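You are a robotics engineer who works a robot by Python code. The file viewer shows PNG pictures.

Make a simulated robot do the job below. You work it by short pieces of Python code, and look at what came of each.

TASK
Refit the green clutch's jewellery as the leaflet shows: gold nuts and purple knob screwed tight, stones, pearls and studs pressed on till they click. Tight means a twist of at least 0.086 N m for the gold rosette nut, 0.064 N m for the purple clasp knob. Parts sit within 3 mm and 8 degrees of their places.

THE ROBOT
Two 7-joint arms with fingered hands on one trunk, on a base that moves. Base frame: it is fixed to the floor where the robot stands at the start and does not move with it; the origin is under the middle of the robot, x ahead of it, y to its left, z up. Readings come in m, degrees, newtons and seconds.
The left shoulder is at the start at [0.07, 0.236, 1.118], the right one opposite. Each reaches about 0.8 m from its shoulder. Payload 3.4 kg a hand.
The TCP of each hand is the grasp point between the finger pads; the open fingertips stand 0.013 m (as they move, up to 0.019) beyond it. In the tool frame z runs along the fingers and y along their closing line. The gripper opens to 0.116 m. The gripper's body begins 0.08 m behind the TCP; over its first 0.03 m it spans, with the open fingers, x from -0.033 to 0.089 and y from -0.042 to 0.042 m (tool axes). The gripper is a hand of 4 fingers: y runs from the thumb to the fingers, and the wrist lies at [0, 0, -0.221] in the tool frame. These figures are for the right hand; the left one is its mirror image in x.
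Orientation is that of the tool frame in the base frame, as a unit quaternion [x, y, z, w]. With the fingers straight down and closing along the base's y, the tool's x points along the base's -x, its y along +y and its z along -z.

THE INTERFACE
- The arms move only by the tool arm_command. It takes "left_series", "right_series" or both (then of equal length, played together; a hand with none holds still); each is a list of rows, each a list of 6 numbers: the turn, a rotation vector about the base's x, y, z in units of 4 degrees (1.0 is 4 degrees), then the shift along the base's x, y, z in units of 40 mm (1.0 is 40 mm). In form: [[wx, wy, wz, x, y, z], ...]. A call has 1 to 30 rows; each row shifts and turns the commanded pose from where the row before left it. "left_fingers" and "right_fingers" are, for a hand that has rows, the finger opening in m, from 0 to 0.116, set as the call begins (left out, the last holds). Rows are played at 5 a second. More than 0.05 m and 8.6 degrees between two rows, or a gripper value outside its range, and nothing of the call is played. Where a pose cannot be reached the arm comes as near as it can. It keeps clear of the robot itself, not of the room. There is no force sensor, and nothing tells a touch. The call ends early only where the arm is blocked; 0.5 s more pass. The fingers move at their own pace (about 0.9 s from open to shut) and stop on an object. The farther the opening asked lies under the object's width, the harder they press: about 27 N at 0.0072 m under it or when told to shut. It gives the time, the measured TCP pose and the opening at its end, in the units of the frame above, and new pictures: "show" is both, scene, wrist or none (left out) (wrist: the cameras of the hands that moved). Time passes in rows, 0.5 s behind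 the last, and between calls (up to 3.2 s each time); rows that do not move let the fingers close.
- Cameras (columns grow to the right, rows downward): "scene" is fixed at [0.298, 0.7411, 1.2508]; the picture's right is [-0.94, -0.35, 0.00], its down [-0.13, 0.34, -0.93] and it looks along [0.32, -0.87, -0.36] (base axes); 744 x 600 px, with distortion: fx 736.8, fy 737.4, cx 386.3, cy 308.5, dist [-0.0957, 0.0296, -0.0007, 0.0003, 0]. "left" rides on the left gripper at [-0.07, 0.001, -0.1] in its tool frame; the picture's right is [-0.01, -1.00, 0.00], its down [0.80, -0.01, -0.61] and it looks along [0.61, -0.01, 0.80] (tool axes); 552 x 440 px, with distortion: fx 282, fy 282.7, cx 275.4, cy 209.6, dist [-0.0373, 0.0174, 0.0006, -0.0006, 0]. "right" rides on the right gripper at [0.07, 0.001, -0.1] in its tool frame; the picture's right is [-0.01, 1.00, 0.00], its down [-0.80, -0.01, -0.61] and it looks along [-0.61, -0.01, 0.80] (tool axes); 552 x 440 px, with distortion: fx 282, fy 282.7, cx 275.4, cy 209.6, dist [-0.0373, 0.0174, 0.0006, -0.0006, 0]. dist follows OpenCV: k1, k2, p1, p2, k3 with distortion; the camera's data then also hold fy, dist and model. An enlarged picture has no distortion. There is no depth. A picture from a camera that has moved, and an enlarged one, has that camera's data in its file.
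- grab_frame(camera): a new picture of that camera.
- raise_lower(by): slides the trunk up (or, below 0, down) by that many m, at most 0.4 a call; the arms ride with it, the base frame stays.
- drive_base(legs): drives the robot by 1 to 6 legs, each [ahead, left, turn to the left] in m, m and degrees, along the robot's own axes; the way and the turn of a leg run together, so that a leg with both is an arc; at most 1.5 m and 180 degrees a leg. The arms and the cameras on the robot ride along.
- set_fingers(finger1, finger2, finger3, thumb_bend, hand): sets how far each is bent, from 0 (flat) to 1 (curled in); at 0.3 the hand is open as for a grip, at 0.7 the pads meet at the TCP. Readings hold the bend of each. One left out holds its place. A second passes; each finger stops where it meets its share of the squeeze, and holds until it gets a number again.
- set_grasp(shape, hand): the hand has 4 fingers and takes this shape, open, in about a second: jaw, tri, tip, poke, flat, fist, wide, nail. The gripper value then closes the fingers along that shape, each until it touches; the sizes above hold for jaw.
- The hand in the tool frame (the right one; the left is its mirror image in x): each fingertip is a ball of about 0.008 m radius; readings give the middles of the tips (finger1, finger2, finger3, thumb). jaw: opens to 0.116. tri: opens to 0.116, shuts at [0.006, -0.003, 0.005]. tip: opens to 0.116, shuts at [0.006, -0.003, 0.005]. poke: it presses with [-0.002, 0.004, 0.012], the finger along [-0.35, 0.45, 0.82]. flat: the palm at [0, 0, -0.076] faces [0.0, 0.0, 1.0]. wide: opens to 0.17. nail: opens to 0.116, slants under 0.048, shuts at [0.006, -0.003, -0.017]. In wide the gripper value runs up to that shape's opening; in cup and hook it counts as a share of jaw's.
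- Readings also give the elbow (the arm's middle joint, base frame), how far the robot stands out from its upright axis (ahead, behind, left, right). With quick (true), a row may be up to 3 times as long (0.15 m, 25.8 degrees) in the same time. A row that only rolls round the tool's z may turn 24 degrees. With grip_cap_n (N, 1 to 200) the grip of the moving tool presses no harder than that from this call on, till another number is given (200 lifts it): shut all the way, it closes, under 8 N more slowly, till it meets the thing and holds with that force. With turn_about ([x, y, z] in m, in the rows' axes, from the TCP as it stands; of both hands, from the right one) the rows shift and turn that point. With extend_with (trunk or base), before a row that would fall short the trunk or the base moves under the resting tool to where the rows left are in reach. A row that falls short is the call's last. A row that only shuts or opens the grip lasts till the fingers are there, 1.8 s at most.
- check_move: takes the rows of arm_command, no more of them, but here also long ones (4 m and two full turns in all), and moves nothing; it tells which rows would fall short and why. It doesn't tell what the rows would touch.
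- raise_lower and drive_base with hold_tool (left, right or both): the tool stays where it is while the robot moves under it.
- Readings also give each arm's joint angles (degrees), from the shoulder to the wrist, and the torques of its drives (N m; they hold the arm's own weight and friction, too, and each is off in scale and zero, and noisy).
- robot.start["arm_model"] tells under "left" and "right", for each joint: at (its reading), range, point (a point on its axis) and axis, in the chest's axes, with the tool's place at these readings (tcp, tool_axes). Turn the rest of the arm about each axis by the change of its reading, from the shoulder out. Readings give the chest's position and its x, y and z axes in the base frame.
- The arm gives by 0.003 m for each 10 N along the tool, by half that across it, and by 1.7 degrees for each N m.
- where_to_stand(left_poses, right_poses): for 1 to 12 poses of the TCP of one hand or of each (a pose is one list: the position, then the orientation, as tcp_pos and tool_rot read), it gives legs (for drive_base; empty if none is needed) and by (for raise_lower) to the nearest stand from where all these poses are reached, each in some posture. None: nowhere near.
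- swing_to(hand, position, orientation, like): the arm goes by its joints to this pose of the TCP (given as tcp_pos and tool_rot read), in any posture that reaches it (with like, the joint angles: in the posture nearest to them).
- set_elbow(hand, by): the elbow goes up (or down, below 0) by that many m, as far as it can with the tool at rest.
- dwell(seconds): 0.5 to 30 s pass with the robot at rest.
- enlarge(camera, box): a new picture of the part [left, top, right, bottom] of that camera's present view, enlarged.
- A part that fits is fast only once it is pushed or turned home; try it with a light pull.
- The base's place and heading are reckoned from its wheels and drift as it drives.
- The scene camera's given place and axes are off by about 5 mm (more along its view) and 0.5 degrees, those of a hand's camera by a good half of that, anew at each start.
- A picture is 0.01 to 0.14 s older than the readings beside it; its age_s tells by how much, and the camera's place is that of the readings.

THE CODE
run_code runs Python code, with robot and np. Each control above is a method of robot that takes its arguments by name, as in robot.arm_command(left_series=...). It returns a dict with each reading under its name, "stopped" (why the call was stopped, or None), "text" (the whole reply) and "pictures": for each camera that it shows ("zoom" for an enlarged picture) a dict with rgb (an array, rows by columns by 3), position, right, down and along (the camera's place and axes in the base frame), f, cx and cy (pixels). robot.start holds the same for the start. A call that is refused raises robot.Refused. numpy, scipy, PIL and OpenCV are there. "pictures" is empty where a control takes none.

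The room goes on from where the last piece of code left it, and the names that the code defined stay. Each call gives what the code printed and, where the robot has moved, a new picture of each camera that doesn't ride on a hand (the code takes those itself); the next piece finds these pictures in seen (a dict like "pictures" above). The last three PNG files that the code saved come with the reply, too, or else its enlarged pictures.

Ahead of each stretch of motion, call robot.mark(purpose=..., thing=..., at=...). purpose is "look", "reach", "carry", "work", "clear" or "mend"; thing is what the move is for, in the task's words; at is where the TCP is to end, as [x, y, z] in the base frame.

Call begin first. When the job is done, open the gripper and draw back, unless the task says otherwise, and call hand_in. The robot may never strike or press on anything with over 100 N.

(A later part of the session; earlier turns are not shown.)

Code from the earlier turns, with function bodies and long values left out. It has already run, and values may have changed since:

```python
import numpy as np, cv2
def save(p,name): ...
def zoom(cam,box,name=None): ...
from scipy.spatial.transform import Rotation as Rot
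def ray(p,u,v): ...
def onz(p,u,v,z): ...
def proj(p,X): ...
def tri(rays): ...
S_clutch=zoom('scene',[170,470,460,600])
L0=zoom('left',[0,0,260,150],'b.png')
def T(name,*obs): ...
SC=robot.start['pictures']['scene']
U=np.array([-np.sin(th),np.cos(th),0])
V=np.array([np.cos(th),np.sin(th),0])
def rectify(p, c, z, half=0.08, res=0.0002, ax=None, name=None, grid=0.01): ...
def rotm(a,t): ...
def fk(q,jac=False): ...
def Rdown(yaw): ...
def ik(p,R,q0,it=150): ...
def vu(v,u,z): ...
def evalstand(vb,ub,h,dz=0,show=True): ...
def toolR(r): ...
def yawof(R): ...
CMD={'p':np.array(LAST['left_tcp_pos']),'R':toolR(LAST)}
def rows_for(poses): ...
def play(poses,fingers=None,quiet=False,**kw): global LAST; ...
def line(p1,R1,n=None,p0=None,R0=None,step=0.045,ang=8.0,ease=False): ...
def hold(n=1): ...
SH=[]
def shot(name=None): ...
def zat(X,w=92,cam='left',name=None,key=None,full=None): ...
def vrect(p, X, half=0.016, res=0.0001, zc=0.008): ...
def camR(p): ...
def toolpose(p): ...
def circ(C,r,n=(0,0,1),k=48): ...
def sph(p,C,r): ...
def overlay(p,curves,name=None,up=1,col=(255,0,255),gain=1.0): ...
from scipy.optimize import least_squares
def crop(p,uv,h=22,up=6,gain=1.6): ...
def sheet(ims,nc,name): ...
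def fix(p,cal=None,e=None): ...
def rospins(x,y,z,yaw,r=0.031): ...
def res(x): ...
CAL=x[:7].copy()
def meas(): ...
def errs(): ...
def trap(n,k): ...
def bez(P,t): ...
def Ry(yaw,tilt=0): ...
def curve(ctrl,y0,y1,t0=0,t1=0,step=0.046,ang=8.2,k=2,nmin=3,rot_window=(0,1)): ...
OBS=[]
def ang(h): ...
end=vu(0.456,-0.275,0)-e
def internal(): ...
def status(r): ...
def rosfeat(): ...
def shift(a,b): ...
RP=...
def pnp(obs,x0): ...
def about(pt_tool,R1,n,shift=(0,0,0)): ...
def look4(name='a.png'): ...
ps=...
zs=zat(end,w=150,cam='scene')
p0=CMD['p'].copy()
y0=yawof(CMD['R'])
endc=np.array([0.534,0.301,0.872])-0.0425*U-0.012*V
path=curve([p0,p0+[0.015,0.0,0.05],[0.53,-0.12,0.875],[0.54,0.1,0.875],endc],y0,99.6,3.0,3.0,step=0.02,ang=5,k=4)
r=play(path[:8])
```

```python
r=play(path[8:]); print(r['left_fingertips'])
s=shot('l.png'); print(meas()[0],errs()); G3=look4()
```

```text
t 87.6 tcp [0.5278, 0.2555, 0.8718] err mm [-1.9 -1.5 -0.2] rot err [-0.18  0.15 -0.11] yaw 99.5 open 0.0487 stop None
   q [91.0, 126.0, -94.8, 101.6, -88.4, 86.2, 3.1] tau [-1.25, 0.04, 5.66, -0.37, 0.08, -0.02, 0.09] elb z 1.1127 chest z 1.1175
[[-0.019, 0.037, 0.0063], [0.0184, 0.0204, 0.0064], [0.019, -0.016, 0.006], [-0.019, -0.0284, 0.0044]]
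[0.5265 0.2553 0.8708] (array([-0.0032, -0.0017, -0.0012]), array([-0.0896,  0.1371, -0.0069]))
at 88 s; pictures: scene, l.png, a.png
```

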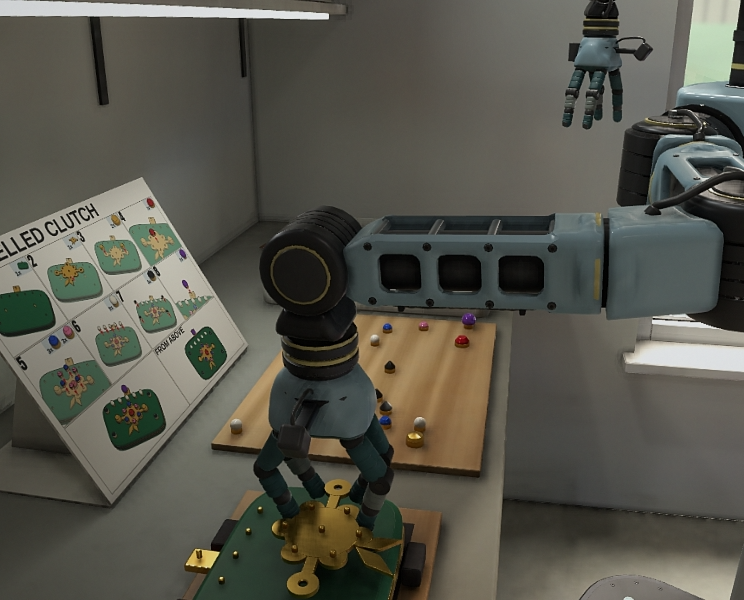

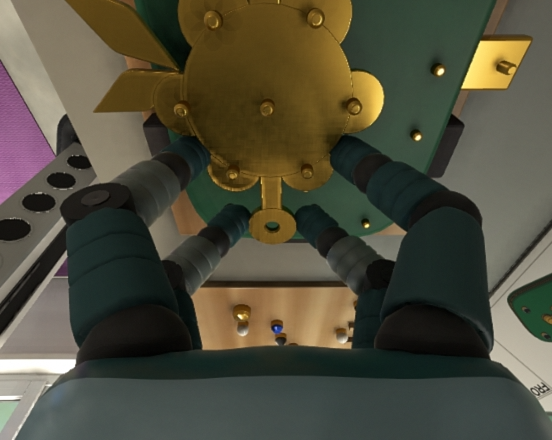

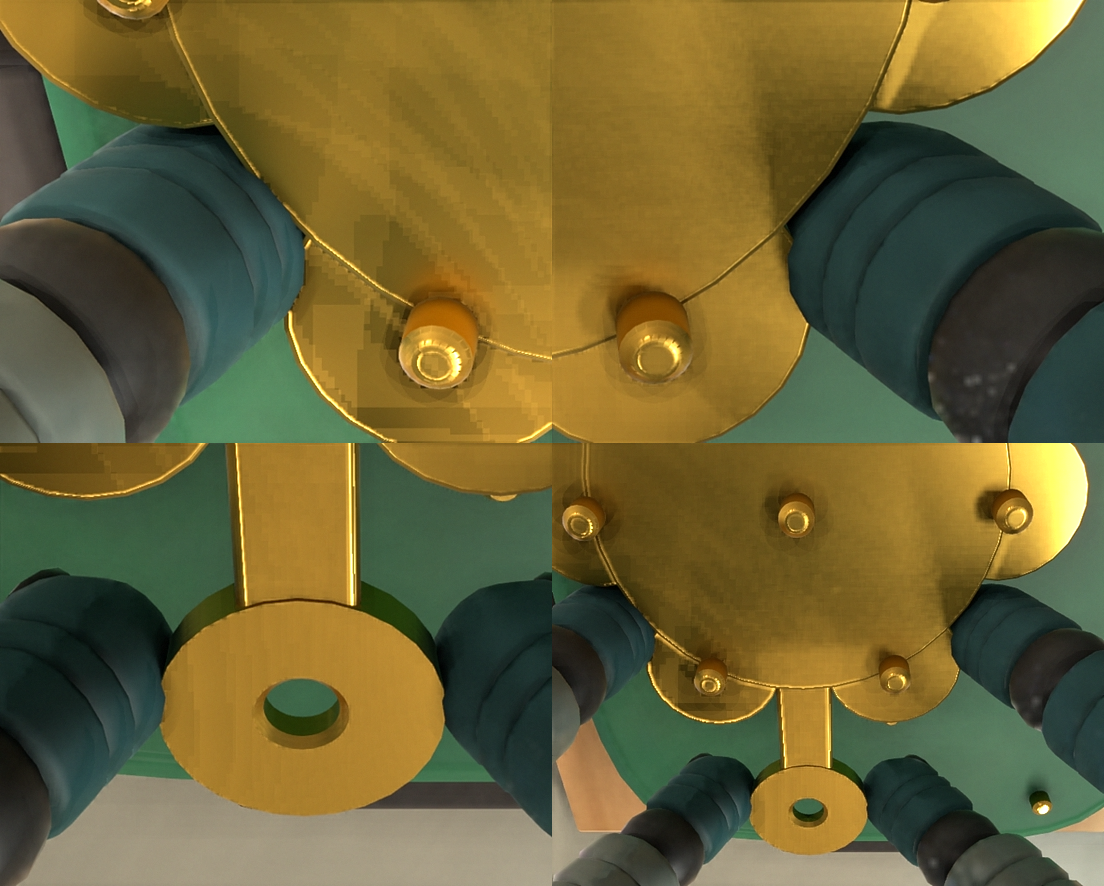

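```python
def grabfeats(d,cam='left',h=75,up=2,name='c.png',nc=4,gain=1.2):
    pf=SH[-1]['full'] if cam=='left' else SC; H,W=pf['rgb'].shape[:2]; w=92 if cam=='left' else 124; hh=int(round(w*H/W)); out={}; ims=[]
    for k,(u,v) in d.items():
        l=int(np.clip(u-w/2,0,W-w));t=int(np.clip(v-hh/2,0,H-hh)); z=zoom(cam,[l,t,l+w,t+hh])
        o,dd=ray(pf,u,v); uv=proj(z,o+dd*0.2); out[k]=(z,uv); im=crop(z,uv,h=h,up=up,gain=gain); cv2.putText(im,k,(4,16),0,0.55,(255,255,255),1); ims.append(im)
    sheet(ims,nc,name); return out
FA=grabfeats({'p3':(437,70),'p4':(416,136),'fR':(365,224),'clasp':(510,69),'c':(267,109),'leaf':(180,110),'top':(355,107),'l+a+':(212,20),'l+a-':(317,18),'l-a+':(232,175),'l-a-':(306,174),'h-':(272,226)})
zs=zoom('scene',[230,470,400,600]); overlay(zs,[],'b.png',gain=1.5);
zs0=zoom('scene',[170,470,460,600])
```

```text
at 88 s; pictures: c.png, b.png
```

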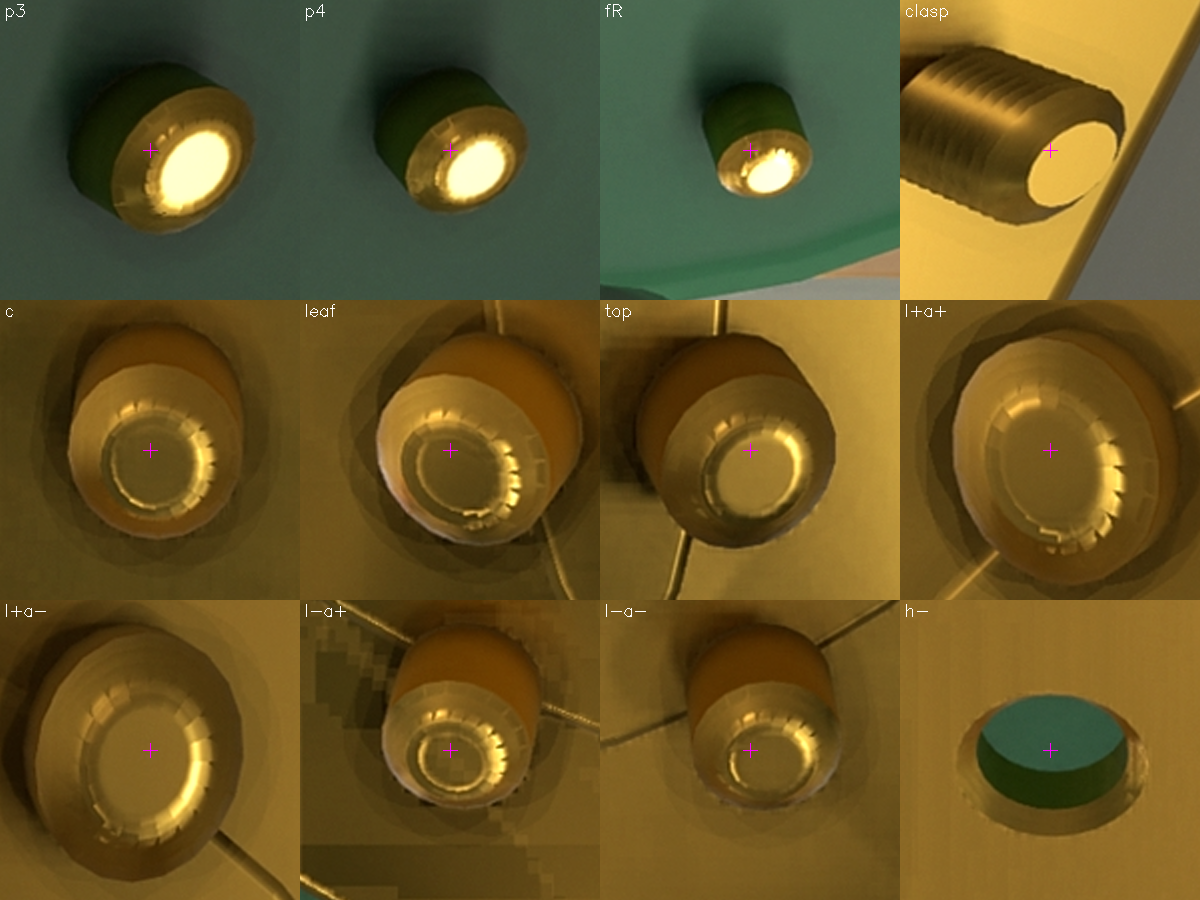

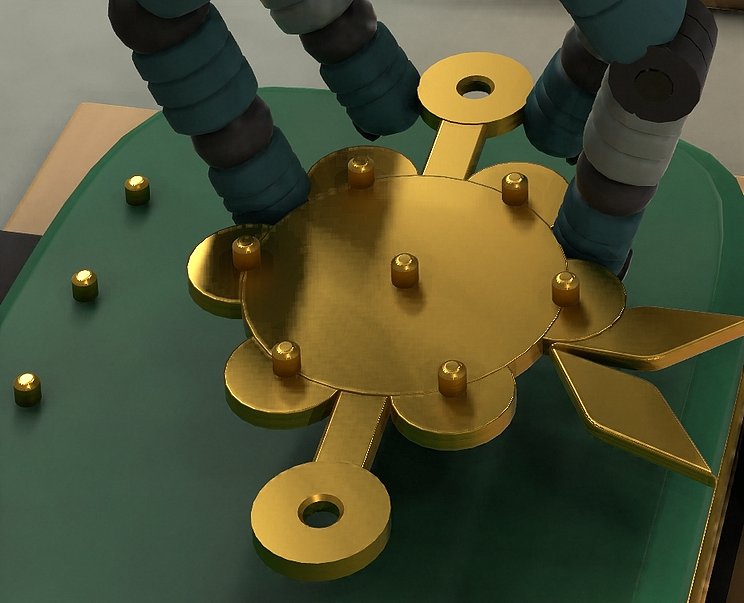

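```python
for k,d in {'p3':(22,10),'p4':(13,10),'fR':(10,10.5),'clasp':(11,6.5)}.items(): OBS.append((k,FA[k][0],FA[k][1]+d))
PLo=[(FA[k][0],k,FA[k][1]+d) for k,d in {'c':(1.5,8),'leaf':(3.5,9),'top':(4,9.5),'l+a+':(-1,10),'l+a-':(-2,6),'l-a+':(2,5),'l-a-':(10,5),'h-':(1,7.5)}.items()]
sc0={'fR':(298,244),'nR':(520,269),'p5':(236,290),'p4':(205,345),'p3':(171,405),'p2':(135,472),'p1':(94,546),'sR':(383,296),'sL':(277,541),'clasp':(77,397)}
sc1={'c':(404,260),'top':(245,243),'leaf':(566,280),'l+a+':(452,368),'l+a-':(286,349),'l-a+':(515,180),'l-a-':(360,163),'p5':(137,184),'p4':(85,278),'p3':(27,381)}
l0={'sR':(323,126),'sL':(115,170),'nR':(417,201),'fR':(357,8),'p3':(160,14),'p2':(100,29),'p1':(42,42),'fL':(8,89),'nL':(115,259)}
sheet([crop(S_clutch,uv,h=10,up=6,gain=1.0) for uv in sc0.values()]+[crop(zs,uv,h=10,up=6,gain=1.2) for uv in sc1.values()]+[crop(L0,uv,h=10,up=6,gain=1.2) for uv in l0.values()],10,'a.png')
sheet([crop(zs,uv,h=30,up=5,gain=1.2) for uv in [(321,511),(475,87)]],2,'b.png')
```

```text
at 88 s; pictures: a.png, b.png
```

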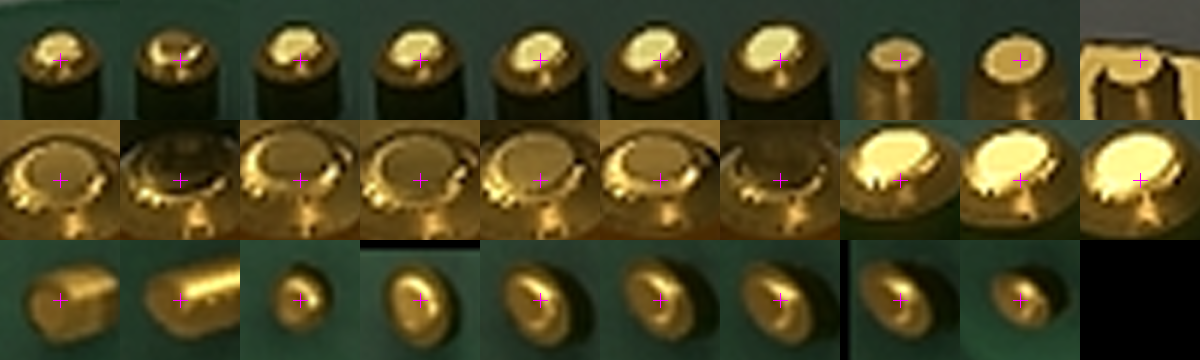

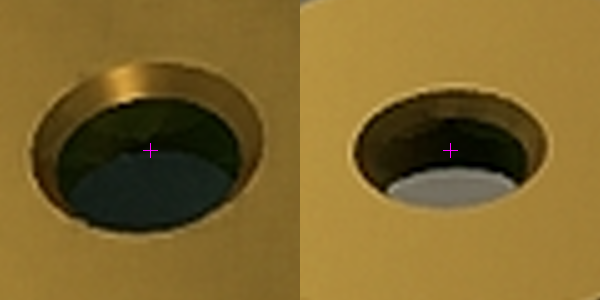

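```python
d0={'fR':(-0.3,-2.3),'nR':(-1,-2.5),'p5':(-0.8,-2.7),'p4':(-0.3,-2.2),'p3':(-0.3,-1.8),'p2':(-1,-2.3),'p1':(-1,-2.7),'sR':(-0.8,-1),'sL':(-1,-0.3),'clasp':(-1.2,0.3)}
d1={'c':(-0.5,-2.7),'top':(0,-3.5),'leaf':(-1,-3.8),'l+a+':(-0.7,-2.7),'l+a-':(-0.7,-3.3),'l-a+':(-0.7,-3.7),'l-a-':(-0.7,-3.7),'p5':(-0.7,-4.3),'p4':(-1,-3.7),'p3':(-0.7,-2.8)}
dl={'sR':(-2,1.5),'sL':(-3,1),'nR':(-0.5,0),'fR':(-1,0.3),'p3':(-1.7,0.7),'p2':(-1.7,0),'p1':(-1.8,0),'fL':(-1.8,0),'nL':(-1.3,0)}
SO=[(k,S_clutch,np.add(sc0[k],d0[k])) for k in sc0]+[(k,zs,np.add(sc1[k],d1[k])) for k in ('p5','p4','p3')]
SPl=[(zs,k,np.add(sc1[k],d1[k])) for k in sc1 if k in RP]+[(zs,'h+',np.array([320.6,510.5])),(zs,'h-',np.array([475.1,86.4]))]
LO=[(k,L0,np.add(l0[k],dl[k])) for k in l0]
def clutch(g):
    x,y,z,yaw,hs,ap,bp,af,bf,an,bn,ac,zc,zst=g
    L={'sL':(0,hs,zst),'sR':(0,-hs,zst),'sRb':(0,-hs,0),'sLb':(0,hs,0),'p1':(ap,2*bp,.005),'p2':(ap,bp,.005),'p3':(ap,0,.005),'p4':(ap,-bp,.005),'p5':(ap,-2*bp,.005),
       'fL':(af,bf,.005),'fR':(af,-bf,.005),'nL':(an,bn,.005),'nR':(an,-bn,.005),'clasp':(ac,0,zc),'o':(0,0,0)}
    R=Rot.from_euler('z',yaw,degrees=True).as_matrix(); return {k:np.array([x,y,z])+R@np.array(v) for k,v in L.items()}
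def fixs(p,e):
    q=dict(p); q['position']=np.array(p['position'])+e[:3]; Rc=Rot.from_rotvec(e[3:6]).as_matrix()@Rot.from_matrix(camR(p)).as_matrix(); q['right'],q['down'],q['along']=Rc.T; return q
def vkey(p): return tuple(np.round(p['position'],4))
def rospt(k,rr_,hh_):
    v=np.array(RP[k],float); return v*[hh_/0.0602,1,1] if k[0]=='h' else v*[rr_/0.0311,rr_/0.0311,1]
def adjust(PLo,SPl,x0=None):
    views=sorted({vkey(p) for _,p,_ in OBS}|{vkey(p) for p,_,_ in PLo}); nv=len(views)
    def f(x):
        C=clutch(x[:14]); es=x[14:20]; el=x[20:26]; pl=x[26:32]; cal=x[32:39]; rr_=x[39]; E=x[40:].reshape(nv,6); R=Rot.from_rotvec(pl[3:]).as_matrix()
        out=[es[:3]/0.008,es[3:]/0.012,el[:3]/0.005,el[3:]/0.008,(cal-CAL)/np.array([.0004,.0004,1e-5,.0015,.0015,.003,.002]),(E[:,:3]/0.0005).ravel(),(E[:,3:]/0.001).ravel(),[(rr_-0.0311)/0.0001,(x[4]-0.0602)/0.0002]]
        for k,p,uv in OBS: out.append((proj(fix(p,cal,E[views.index(vkey(p))]),C[k])-uv)/(1.0*p['f']/1700))
        for p,k,uv in PLo: out.append((proj(fix(p,cal,E[views.index(vkey(p))]),pl[:3]+R@rospt(k,rr_,x[4]))-uv)/(1.0*p['f']/1700))
        for k,p,uv in SO: out.append((proj(fixs(p,es),C[k])-uv)/0.5)
        for p,k,uv in SPl: out.append((proj(fixs(p,es),pl[:3]+R@rospt(k,rr_,x[4]))-uv)/0.5)
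        for k,p,uv in LO: out.append((proj(fixs(p,el),C[k])-uv)/0.6)
        return np.concatenate(out)
    g0=[0.534,0.301,0.8275,10.5,0.0602,0.058,0.032,0.044,0.094,-0.044,0.094,0.097,-0.004,0.012]
    tp,Rt=meas()
    x=np.r_[g0,np.zeros(12),tp+[0,0.04,-0.006],0,0,1.75,CAL,0.0311,np.zeros(6*nv)]
    s=least_squares(f,x,x_scale='jac'); x=s.x; sd=np.sqrt(np.diag(np.linalg.inv(s.jac.T@s.jac)))
    print('chi2',round(2*s.cost,1),'dof',len(s.fun)-len(x),'max res',np.abs(s.fun).max().round(1)); print('clutch',x[:14],'\n sd',sd[:14]); print('scene',x[14:20],'cal',x[32:39]*1e3); print('E mm',x[40:].reshape(nv,6)*1e3)
    C=clutch(x[:14]); R=Rot.from_rotvec(x[29:32]).as_matrix(); print('plate',x[26:29],Rot.from_matrix(R).as_euler('ZYX',degrees=True))
    for h,k in (('h+','sL'),('h-','sR')):
        H=x[26:29]+R@(rospt(h,x[39],x[4])-[0,0,0.004]); print(h,'bottom - stud top (V,U,z) mm',np.round(np.array([(H-C[k])@V,(H-C[k])@U,(H-C[k])[2]])*1e3,2))
    return x,C,x[26:29],R,x[40:].reshape(nv,6)[views.index(vkey(SH[-1]['full']))]
xa,CP,pc,pR,Ecur=adjust(PLo,SPl); ES=xa[14:20]
```

```text
chi2 54.0 dof 81 max res 2.2
clutch [ 0.5335  0.3012  0.8288 10.4825  0.0602  0.0571  0.032   0.043   0.095  -0.0431  0.0952  0.0911  0.002   0.0122] 
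 sd [0.0006 0.0006 0.0005 0.1586 0.0001 0.0002 0.0001 0.0002 0.0003 0.0002 0.0003 0.0003 0.0002 0.0002]
scene [-0.007  -0.0048  0.0031  0.0022  0.0024  0.0068] cal [-1.9753  1.5016 -1.5    -1.0552  0.5193 -3.6322  2.25  ]
E mm [[ 0.0124 -0.219  -0.5185 -0.363  -0.2631  0.1986]
 [ 0.0176  0.2333  0.4782 -0.5879  0.0662 -0.4255]]
plate [0.515  0.2936 0.8652] [101.4801   1.8049  -0.4216]
h+ bottom - stud top (V,U,z) mm [-20.53  -4.37  18.22]
h- bottom - stud top (V,U,z) mm [-18.44  -4.28  22.01]
at 88 s; pictures: none, as the robot has not moved
```

```python
def rigid(dR,c_from,c_to):
    # new command so that a held body's point c_from goes to c_to and it turns by dR
    tp,Rt=meas(); tp2=c_to+dR@(tp-c_from); return CMD['p']+(tp2-tp), dR@CMD['R']
Rgoal=Rot.from_euler('z',xa[3]+90,degrees=True).as_matrix()
goal=CP['o']+[0,0,0.0122+0.004+0.003]
p1,R1=rigid(Rgoal@pR.T,pc,goal); p0=CMD['p'].copy(); print(p1,p0)
robot.mark(purpose='carry',thing='gold rosette',at=[float(x) for x in p1-[0,0,0.007]])
ps=line(np.r_[p1[:2],p0[2]-0.005],R1,n=5,ease=True); ps+=line(p1,R1,p0=ps[-1][0],R0=R1,n=4,ease=True)
r=play(ps); s=shot('l.png'); print(meas()[0],errs())
zs=zoom('scene',[240,480,388,600]); overlay(zs,[],'b.png',gain=1.5,up=2);
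```

```text
[0.5476 0.2643 0.8536] [0.5297 0.257  0.872 ]
t 89.7 tcp [0.5484, 0.2647, 0.8551] err mm [0.8 0.4 1.5] rot err [-0.16  0.33  0.31] yaw 98.9 open 0.0487 stop None
   q [89.6, 120.8, -97.1, 97.1, -89.5, 83.4, 3.1] tau [-0.42, -0.47, 5.9, -0.18, 0.01, 0.01, 0.04] elb z 1.1159 chest z 1.1175
[0.5457 0.2624 0.8532] (array([-0.0019, -0.0019, -0.0004]), array([-0.1903,  0.2129,  0.4195]))
at 90 s; pictures: scene, l.png, b.png
```

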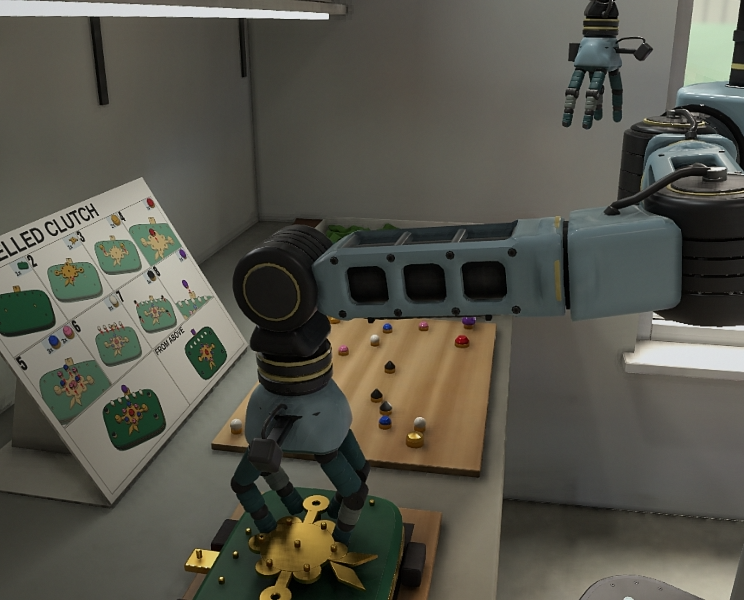

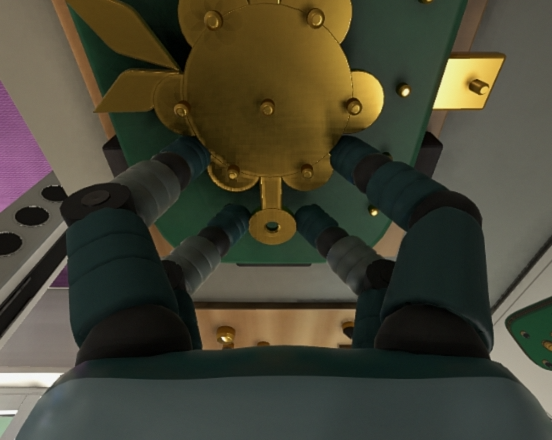

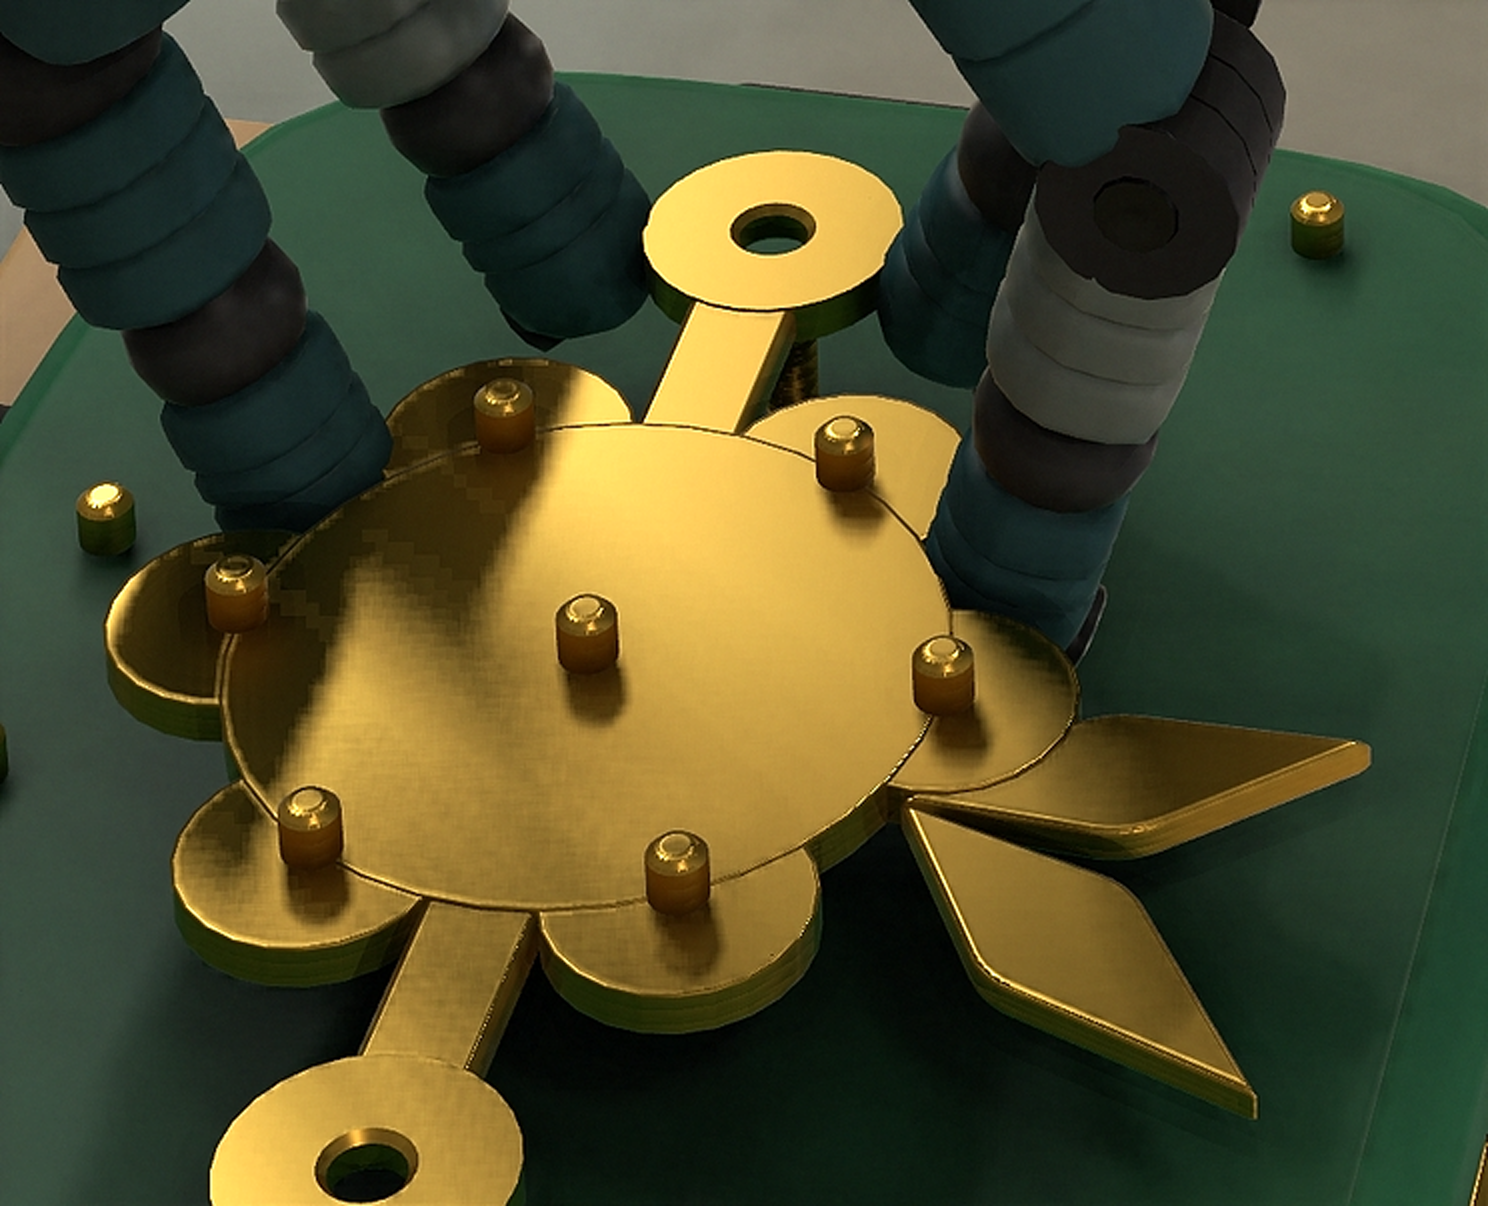

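```python
FB=grabfeats({'p3':(405,91),'fR':(373,212),'clasp':(485,88),'c':(267,109),'leaf':(180,110),'top':(355,107),'l+a+':(212,20),'l+a-':(317,18),'l-a+':(232,175),'l-a-':(306,174),'h-':(272,226)})
```

```text
at 90 s; pictures: c.png
```

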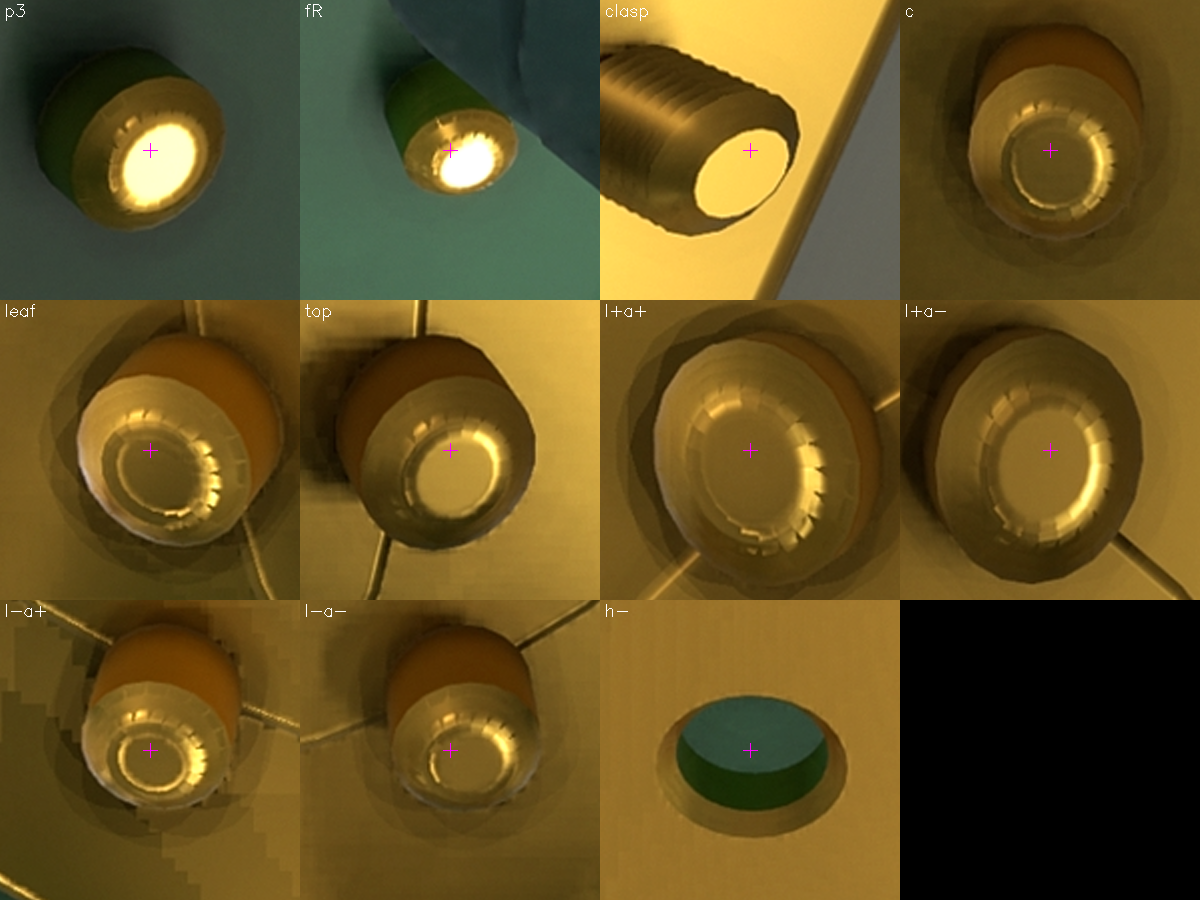

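```python
for k,d in {'p3':(4.5,8),'fR':(9,6.5),'clasp':(-4,11.5)}.items(): OBS.append((k,FB[k][0],FB[k][1]+d))
PLo=[(FB[k][0],k,FB[k][1]+d) for k,d in {'c':(1.5,8.5),'leaf':(3.5,9.5),'top':(4,10),'l+a+':(-1,10.5),'l+a-':(-2,6.5),'l-a+':(2,5.5),'l-a-':(10,5.5),'h-':(1,8)}.items()]
h2=lambda uv:(np.array(uv,float)+0.5)/2-0.5
SPl=[(zs,k,h2(uv)) for k,uv in {'c':(585,607),'top':(235,566),'leaf':(942,648),'l+a+':(676,845),'l+a-':(309,800),'l-a+':(843,428),'l-a-':(503,388),'h+':(366,1168),'h-':(773,228)}.items()]
SO+=[('nR',zs,h2((1317,200))),('p4',zs,h2((104,492)))]
xa,CP,pc,pR,Ecur=adjust(PLo,SPl); ES=xa[14:20]
```

```text
chi2 30523.8 dof 91 max res 73.8
clutch [ 0.5328  0.2956  0.8275 10.5108  0.0601  0.0582  0.0315  0.0489  0.0843 -0.0454  0.0966  0.0911  0.0031  0.0151] 
 sd [0.0005 0.0005 0.0005 0.1572 0.0001 0.0002 0.0001 0.0002 0.0002 0.0002 0.0003 0.0003 0.0001 0.0002]
scene [-0.0238 -0.0258  0.0635  0.0708  0.0258  0.0329] cal [-1.5522  1.9099 -1.4997 -0.4968 20.5412 12.5195 10.2627]
E mm [[  0.5324  -1.3865  -2.3785   4.7241  -1.0678   5.7648]
 [  8.5723  -3.0666 -12.4545   7.4201  -2.9521  15.8068]
 [ -9.1171   4.2493  14.3335 -21.9405   2.4541 -23.0604]]
plate [0.5259 0.3023 0.8623] [99.6536 -0.37    1.1707]
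h+ bottom - stud top (V,U,z) mm [-4.82  7.91 16.14]
h- bottom - stud top (V,U,z) mm [-6.62  7.92 15.37]
at 90 s; pictures: none, as the robot has not moved
```

```python
OBS[-2]=('p5',)+OBS[-2][1:]
xa,CP,pc,pR,Ecur=adjust(PLo,SPl); ES=xa[14:20]
```

```text
chi2 62.1 dof 91 max res 2.2
clutch [ 0.5336  0.3009  0.8281 10.4847  0.0603  0.0571  0.0321  0.0431  0.0953 -0.0432  0.0954  0.0913  0.0019  0.0122] 
 sd [0.0005 0.0005 0.0005 0.1558 0.0001 0.0002 0.0001 0.0002 0.0003 0.0001 0.0003 0.0003 0.0001 0.0002]
scene [-0.0068 -0.0044  0.0026  0.0015  0.0029  0.0066] cal [-1.9785  1.5126 -1.5    -1.1721  0.5971 -3.2321  1.66  ]
E mm [[ 0.112  -0.4036 -0.9765 -0.3609 -0.1402  0.5452]
 [-0.0037  0.0082  0.146  -0.3028 -0.0857 -0.1631]
 [-0.0815  0.416   0.7929 -0.3376  0.0685 -0.6373]]
plate [0.5344 0.3012 0.8492] [100.8391   0.0803   0.1889]
h+ bottom - stud top (V,U,z) mm [0.46 0.11 4.79]
h- bottom - stud top (V,U,z) mm [1.2  0.12 4.96]
at 90 s; pictures: none, as the robot has not moved
```

```python
dR=Rot.from_euler('z',-0.35,degrees=True).as_matrix()
p1,R1=rigid(dR,pc,pc-0.0008*V); 
ps=line(p1+[0,0,-0.002],R1,n=2); ps+=line(p1+[0,0,-0.0095],R1,p0=ps[-1][0],R0=R1,n=5)
r=play(ps); print(r['left_fingertips']); s=shot('l.png'); print(meas()[0],errs())
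zs=zoom('scene',[240,480,388,600]); overlay(zs,[],'b.png',gain=1.5,up=1); G4=look4()
```

```text
t 91.7 tcp [0.5447, 0.2632, 0.8467] err mm [-1.8 -0.9  2.6] rot err [0.03 0.02 0.18] yaw 98.4 open 0.0501 stop None
   q [90.9, 121.4, -99.1, 97.6, -90.4, 82.1, 2.7] tau [-0.69, -1.05, 4.82, -0.59, 0.06, 0.05, 0.04] elb z 1.1103 chest z 1.1173
[[-0.0185, 0.0358, 0.006], [0.0188, 0.0203, 0.0056], [0.0188, -0.0169, 0.0061], [-0.0187, -0.0296, 0.0044]]
[0.5441 0.2628 0.847 ] (array([-0.0025, -0.0013,  0.0029]), array([-0.0766, -0.221 ,  0.3102]))
at 92 s; pictures: scene, l.png, b.png, a.png
```

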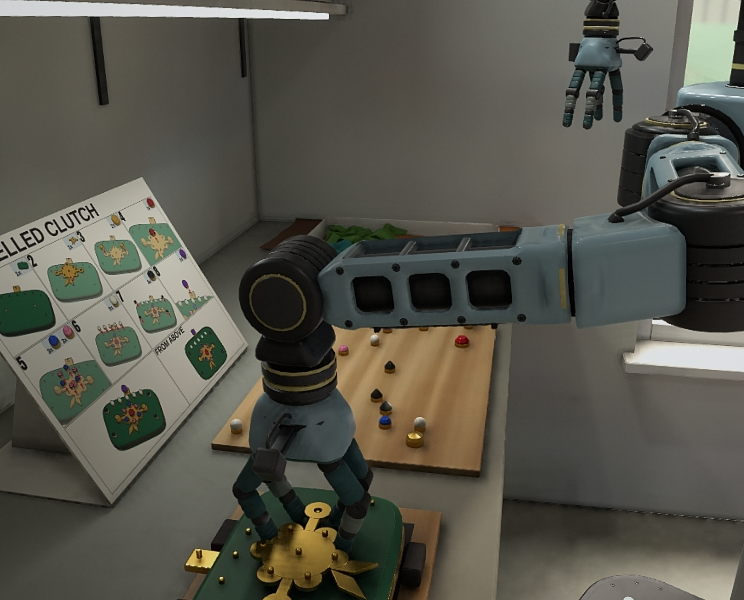

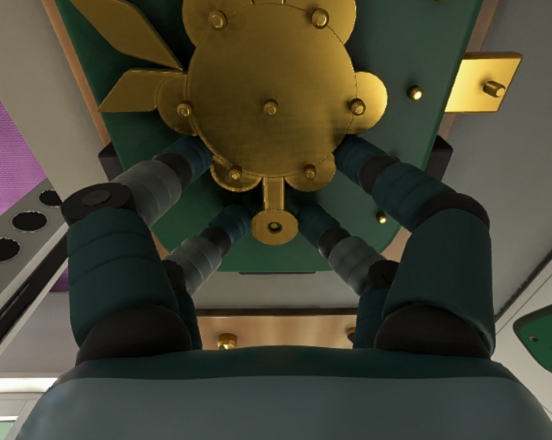

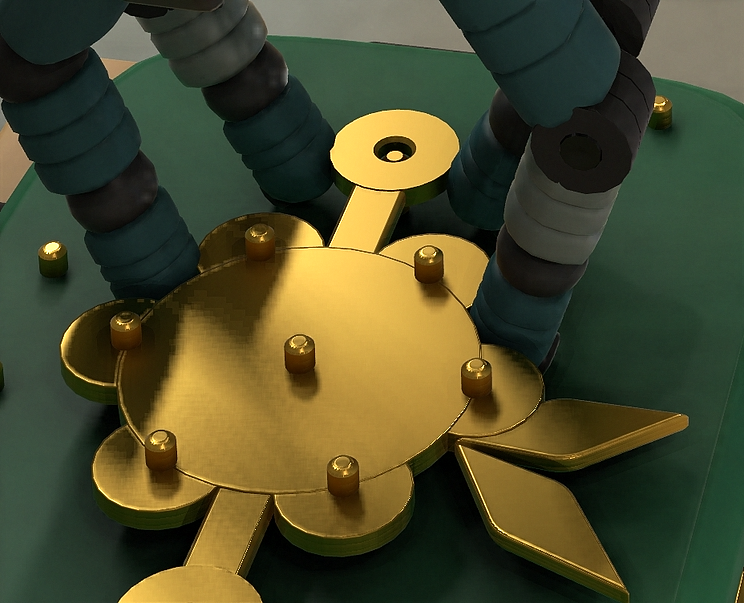

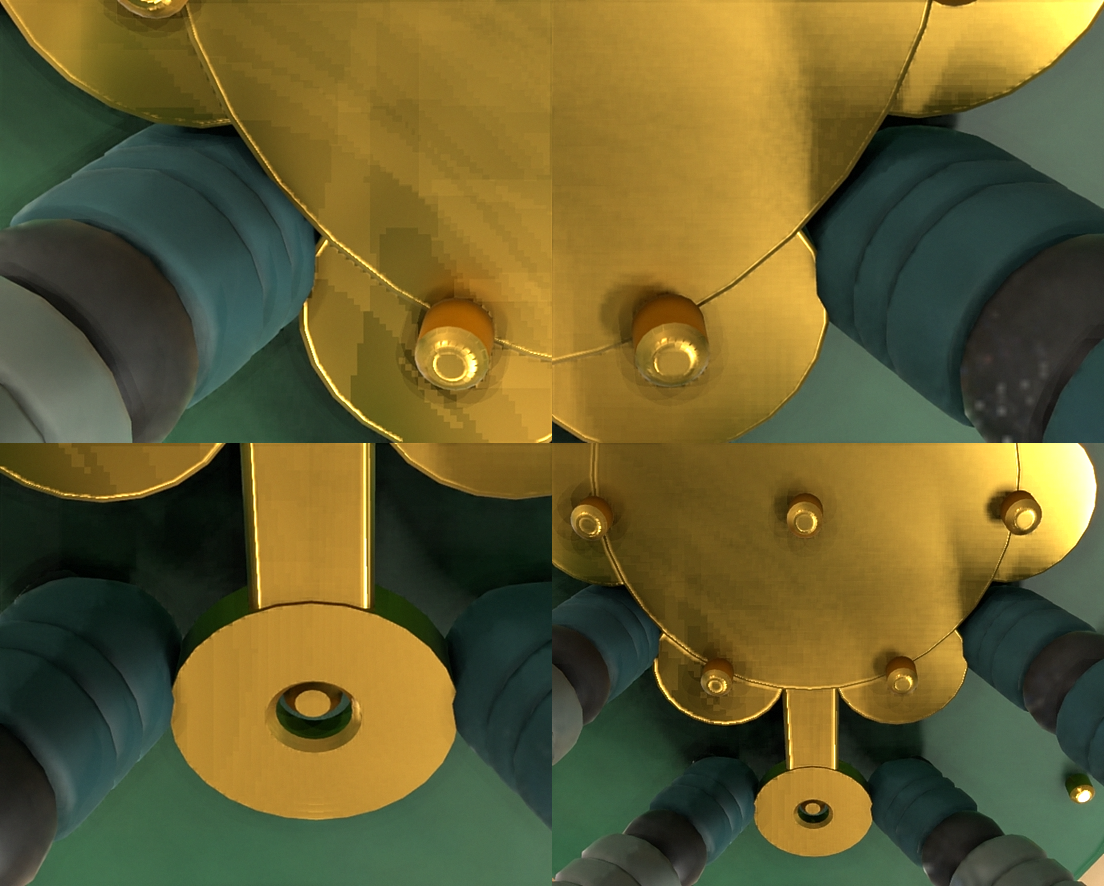

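```python
FC=grabfeats({'p3':(417,94),'p5':(382,218),'clasp':(499,90),'c':(270,109),'leaf':(183,110),'top':(358,107),'l+a+':(216,19),'l+a-':(321,18),'l-a+':(235,175),'l-a-':(309,174),'h-':(274,227)})
zs=zoom('scene',[230,476,384,600]); overlay(zs,[],'b.png',gain=1.5,up=2);
```

```text
at 92 s; pictures: c.png, b.png
```

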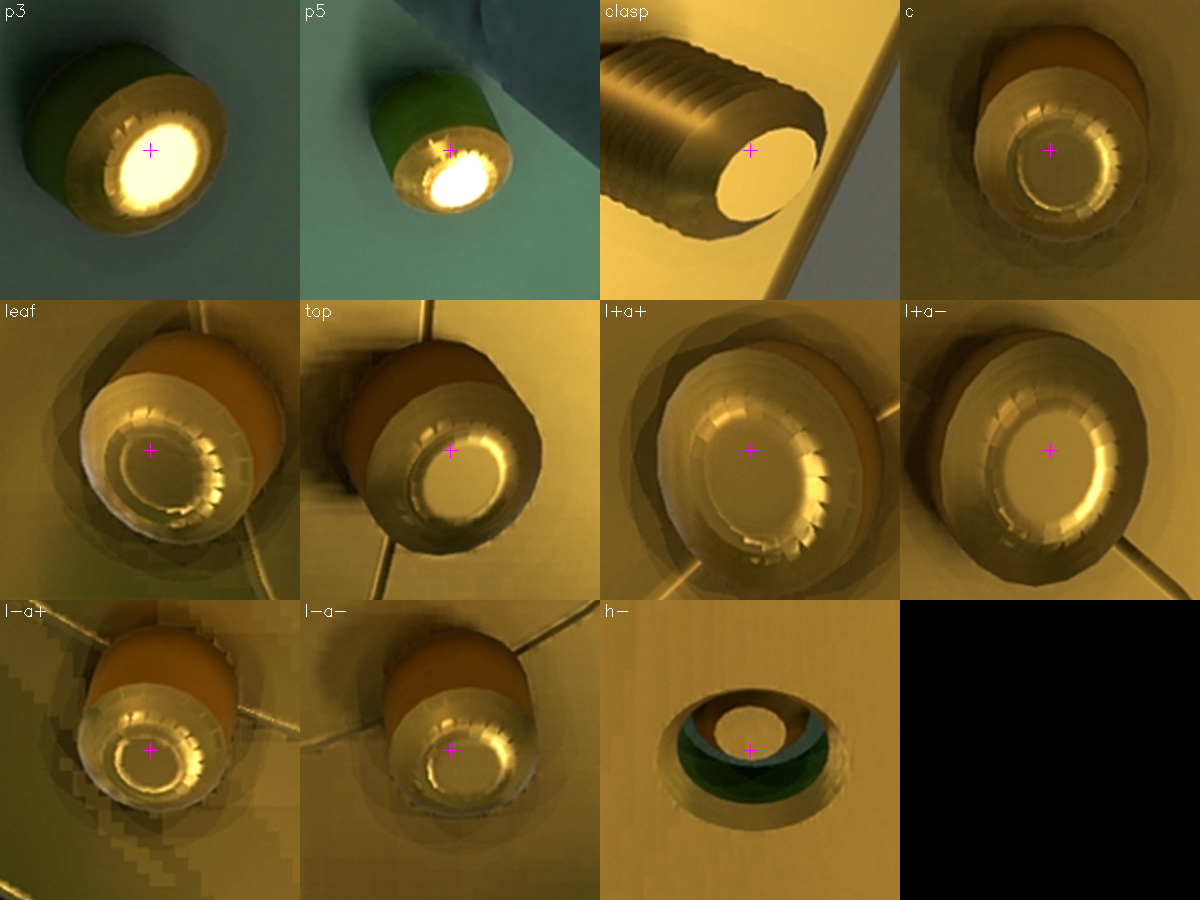

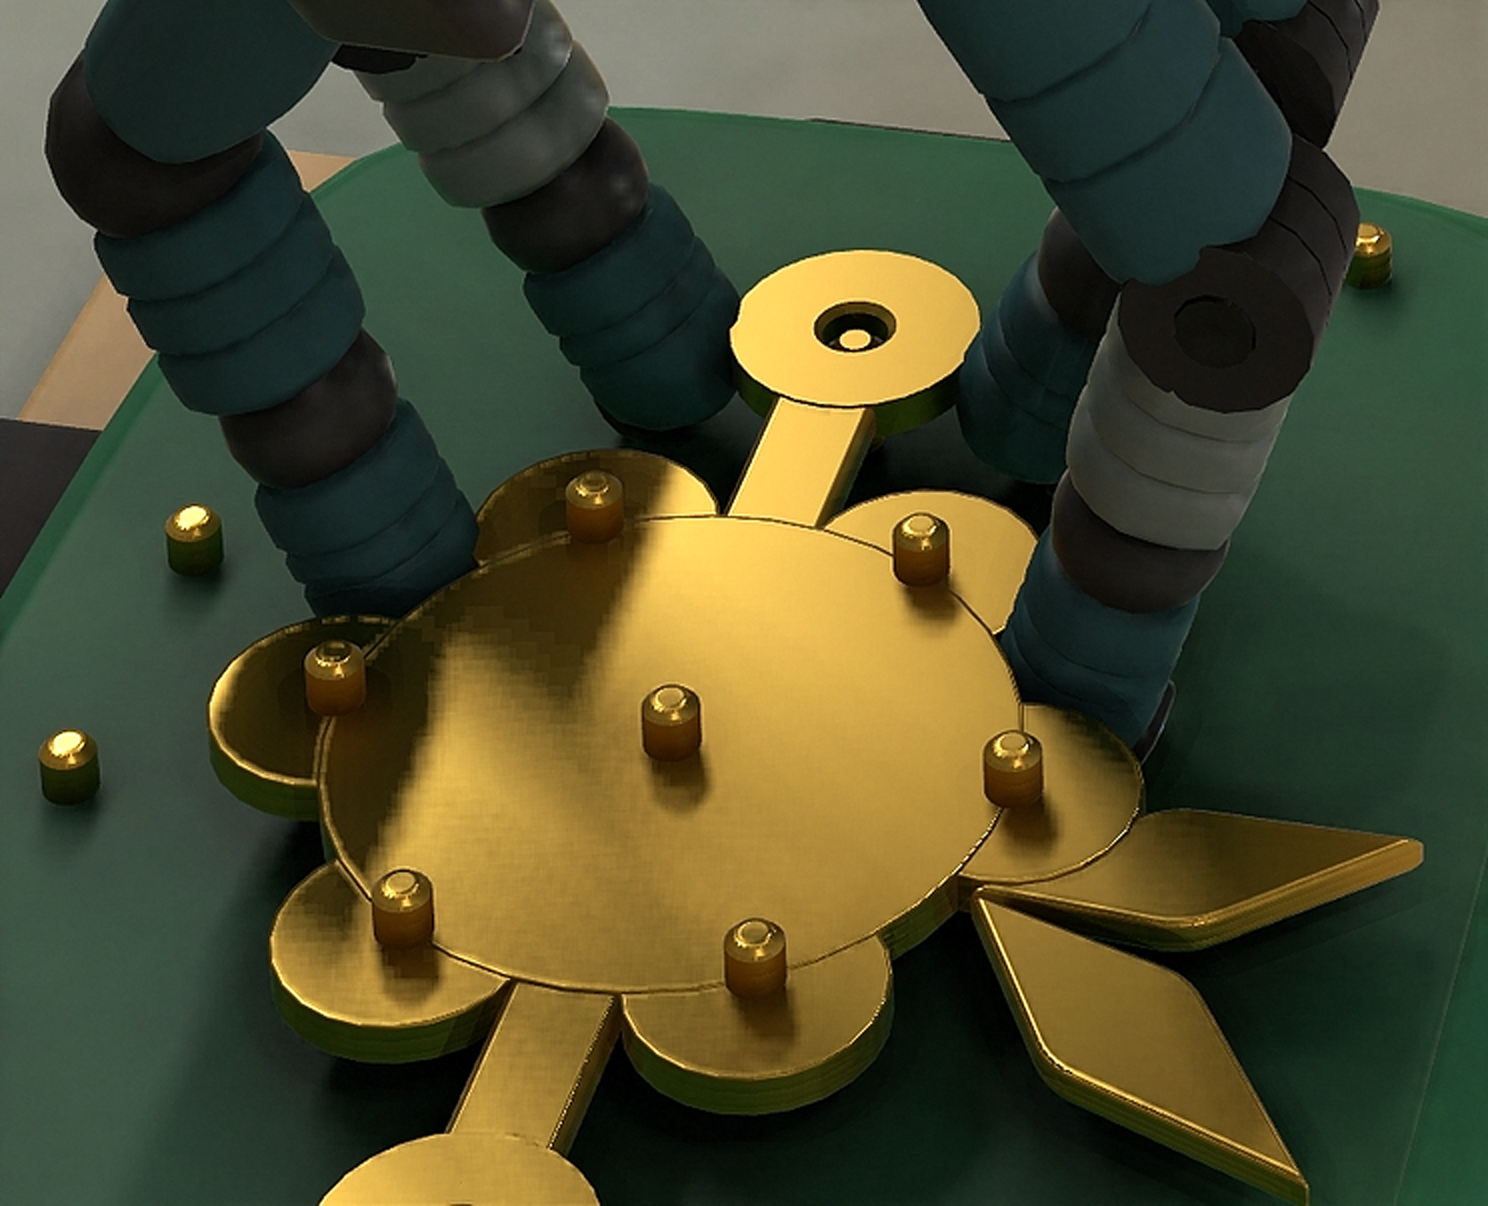

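```python
for k,d in {'p3':(4.5,9),'p5':(5,14.5),'clasp':(8,12)}.items(): OBS.append((k,FC[k][0],FC[k][1]+d))
OBS.append(('sR',FC['h-'][0],FC['h-'][1]+(0,-8.5)))
PLo=[(FC[k][0],k,FC[k][1]+d) for k,d in {'c':(4.5,9),'leaf':(5.5,8),'top':(7.5,12),'l+a+':(2,13.5),'l+a-':(1.5,7.5),'l-a+':(0.5,6),'l-a-':(9,7.5),'h-':(2,4.5)}.items()]
SPl=[(zs,k,h2(uv)) for k,uv in {'c':(670,697),'top':(333,652),'leaf':(1012,742),'l+a+':(754,933),'l+a-':(401,882),'l-a+':(920,524),'l-a-':(593,482),'h-':(855,326)}.items()]
SO+=[('p4',zs,h2((193,515))),('p3',zs,h2((66,741))),('sR',zs,h2((855,339)))]
xa,CP,pc,pR,Ecur=adjust(PLo,SPl); ES=xa[14:20]
```

```text
chi2 67.6 dof 103 max res 2.2
clutch [ 0.5337  0.3012  0.8287 10.4952  0.0602  0.0572  0.0321  0.0431  0.0952 -0.0431  0.0955  0.0914  0.0019  0.0122] 
 sd [0.0005 0.0005 0.0004 0.154  0.0001 0.0001 0.0001 0.0002 0.0003 0.0001 0.0003 0.0003 0.0001 0.0001]
scene [-0.0065 -0.0044  0.0036  0.0019  0.0038  0.0072] cal [-1.9711  1.5063 -1.5    -0.3504  0.6311 -3.568   1.1022]
E mm [[ 0.1399 -0.1963 -0.6181 -0.3169 -0.0797  0.5227]
 [ 0.1139  0.2624  0.401  -0.3091 -0.1294 -0.2007]
 [-0.3641 -0.6736 -0.6634 -0.4078  0.0312 -0.017 ]
 [ 0.1345  0.6221  0.8336  0.0783 -0.3334 -0.5175]]
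plate [0.5342 0.3008 0.8417] [100.2454   0.1996  -0.2813]
h+ bottom - stud top (V,U,z) mm [ 0.66 -0.54 -3.4 ]
h- bottom - stud top (V,U,z) mm [ 0.14 -0.54 -2.98]
at 92 s; pictures: none, as the robot has not moved
```

```python
robot.mark(purpose='clear',thing='gold rosette',at=[0.545,0.263,0.885])
p0=CMD['p'].copy()
ps=[(p0+[0,0,0.002],CMD['R'])]*3
r=play(ps,fingers=0.068); print(r['left_fingertips'])
zs=zoom('scene',[230,476,384,600]); overlay(zs,[],'b.png',gain=1.5,up=1); s=shot('l.png')
```

```text
t 93.0 tcp [0.5452, 0.2635, 0.847] err mm [-1.3 -0.6  0.9] rot err [0.03 0.02 0.09] yaw 98.4 open 0.0687 stop None
   q [90.8, 121.4, -98.9, 97.6, -90.4, 82.2, 2.7] tau [-0.46, -0.19, 5.78, -0.42, 0.13, 0.03, 0.09] elb z 1.1103 chest z 1.1173
[[-0.0189, 0.0422, 0.0055], [0.0199, 0.0414, 0.0048], [0.019, -0.0428, 0.0044], [-0.0195, -0.0421, 0.0045]]
at 93 s; pictures: scene, b.png, l.png
```

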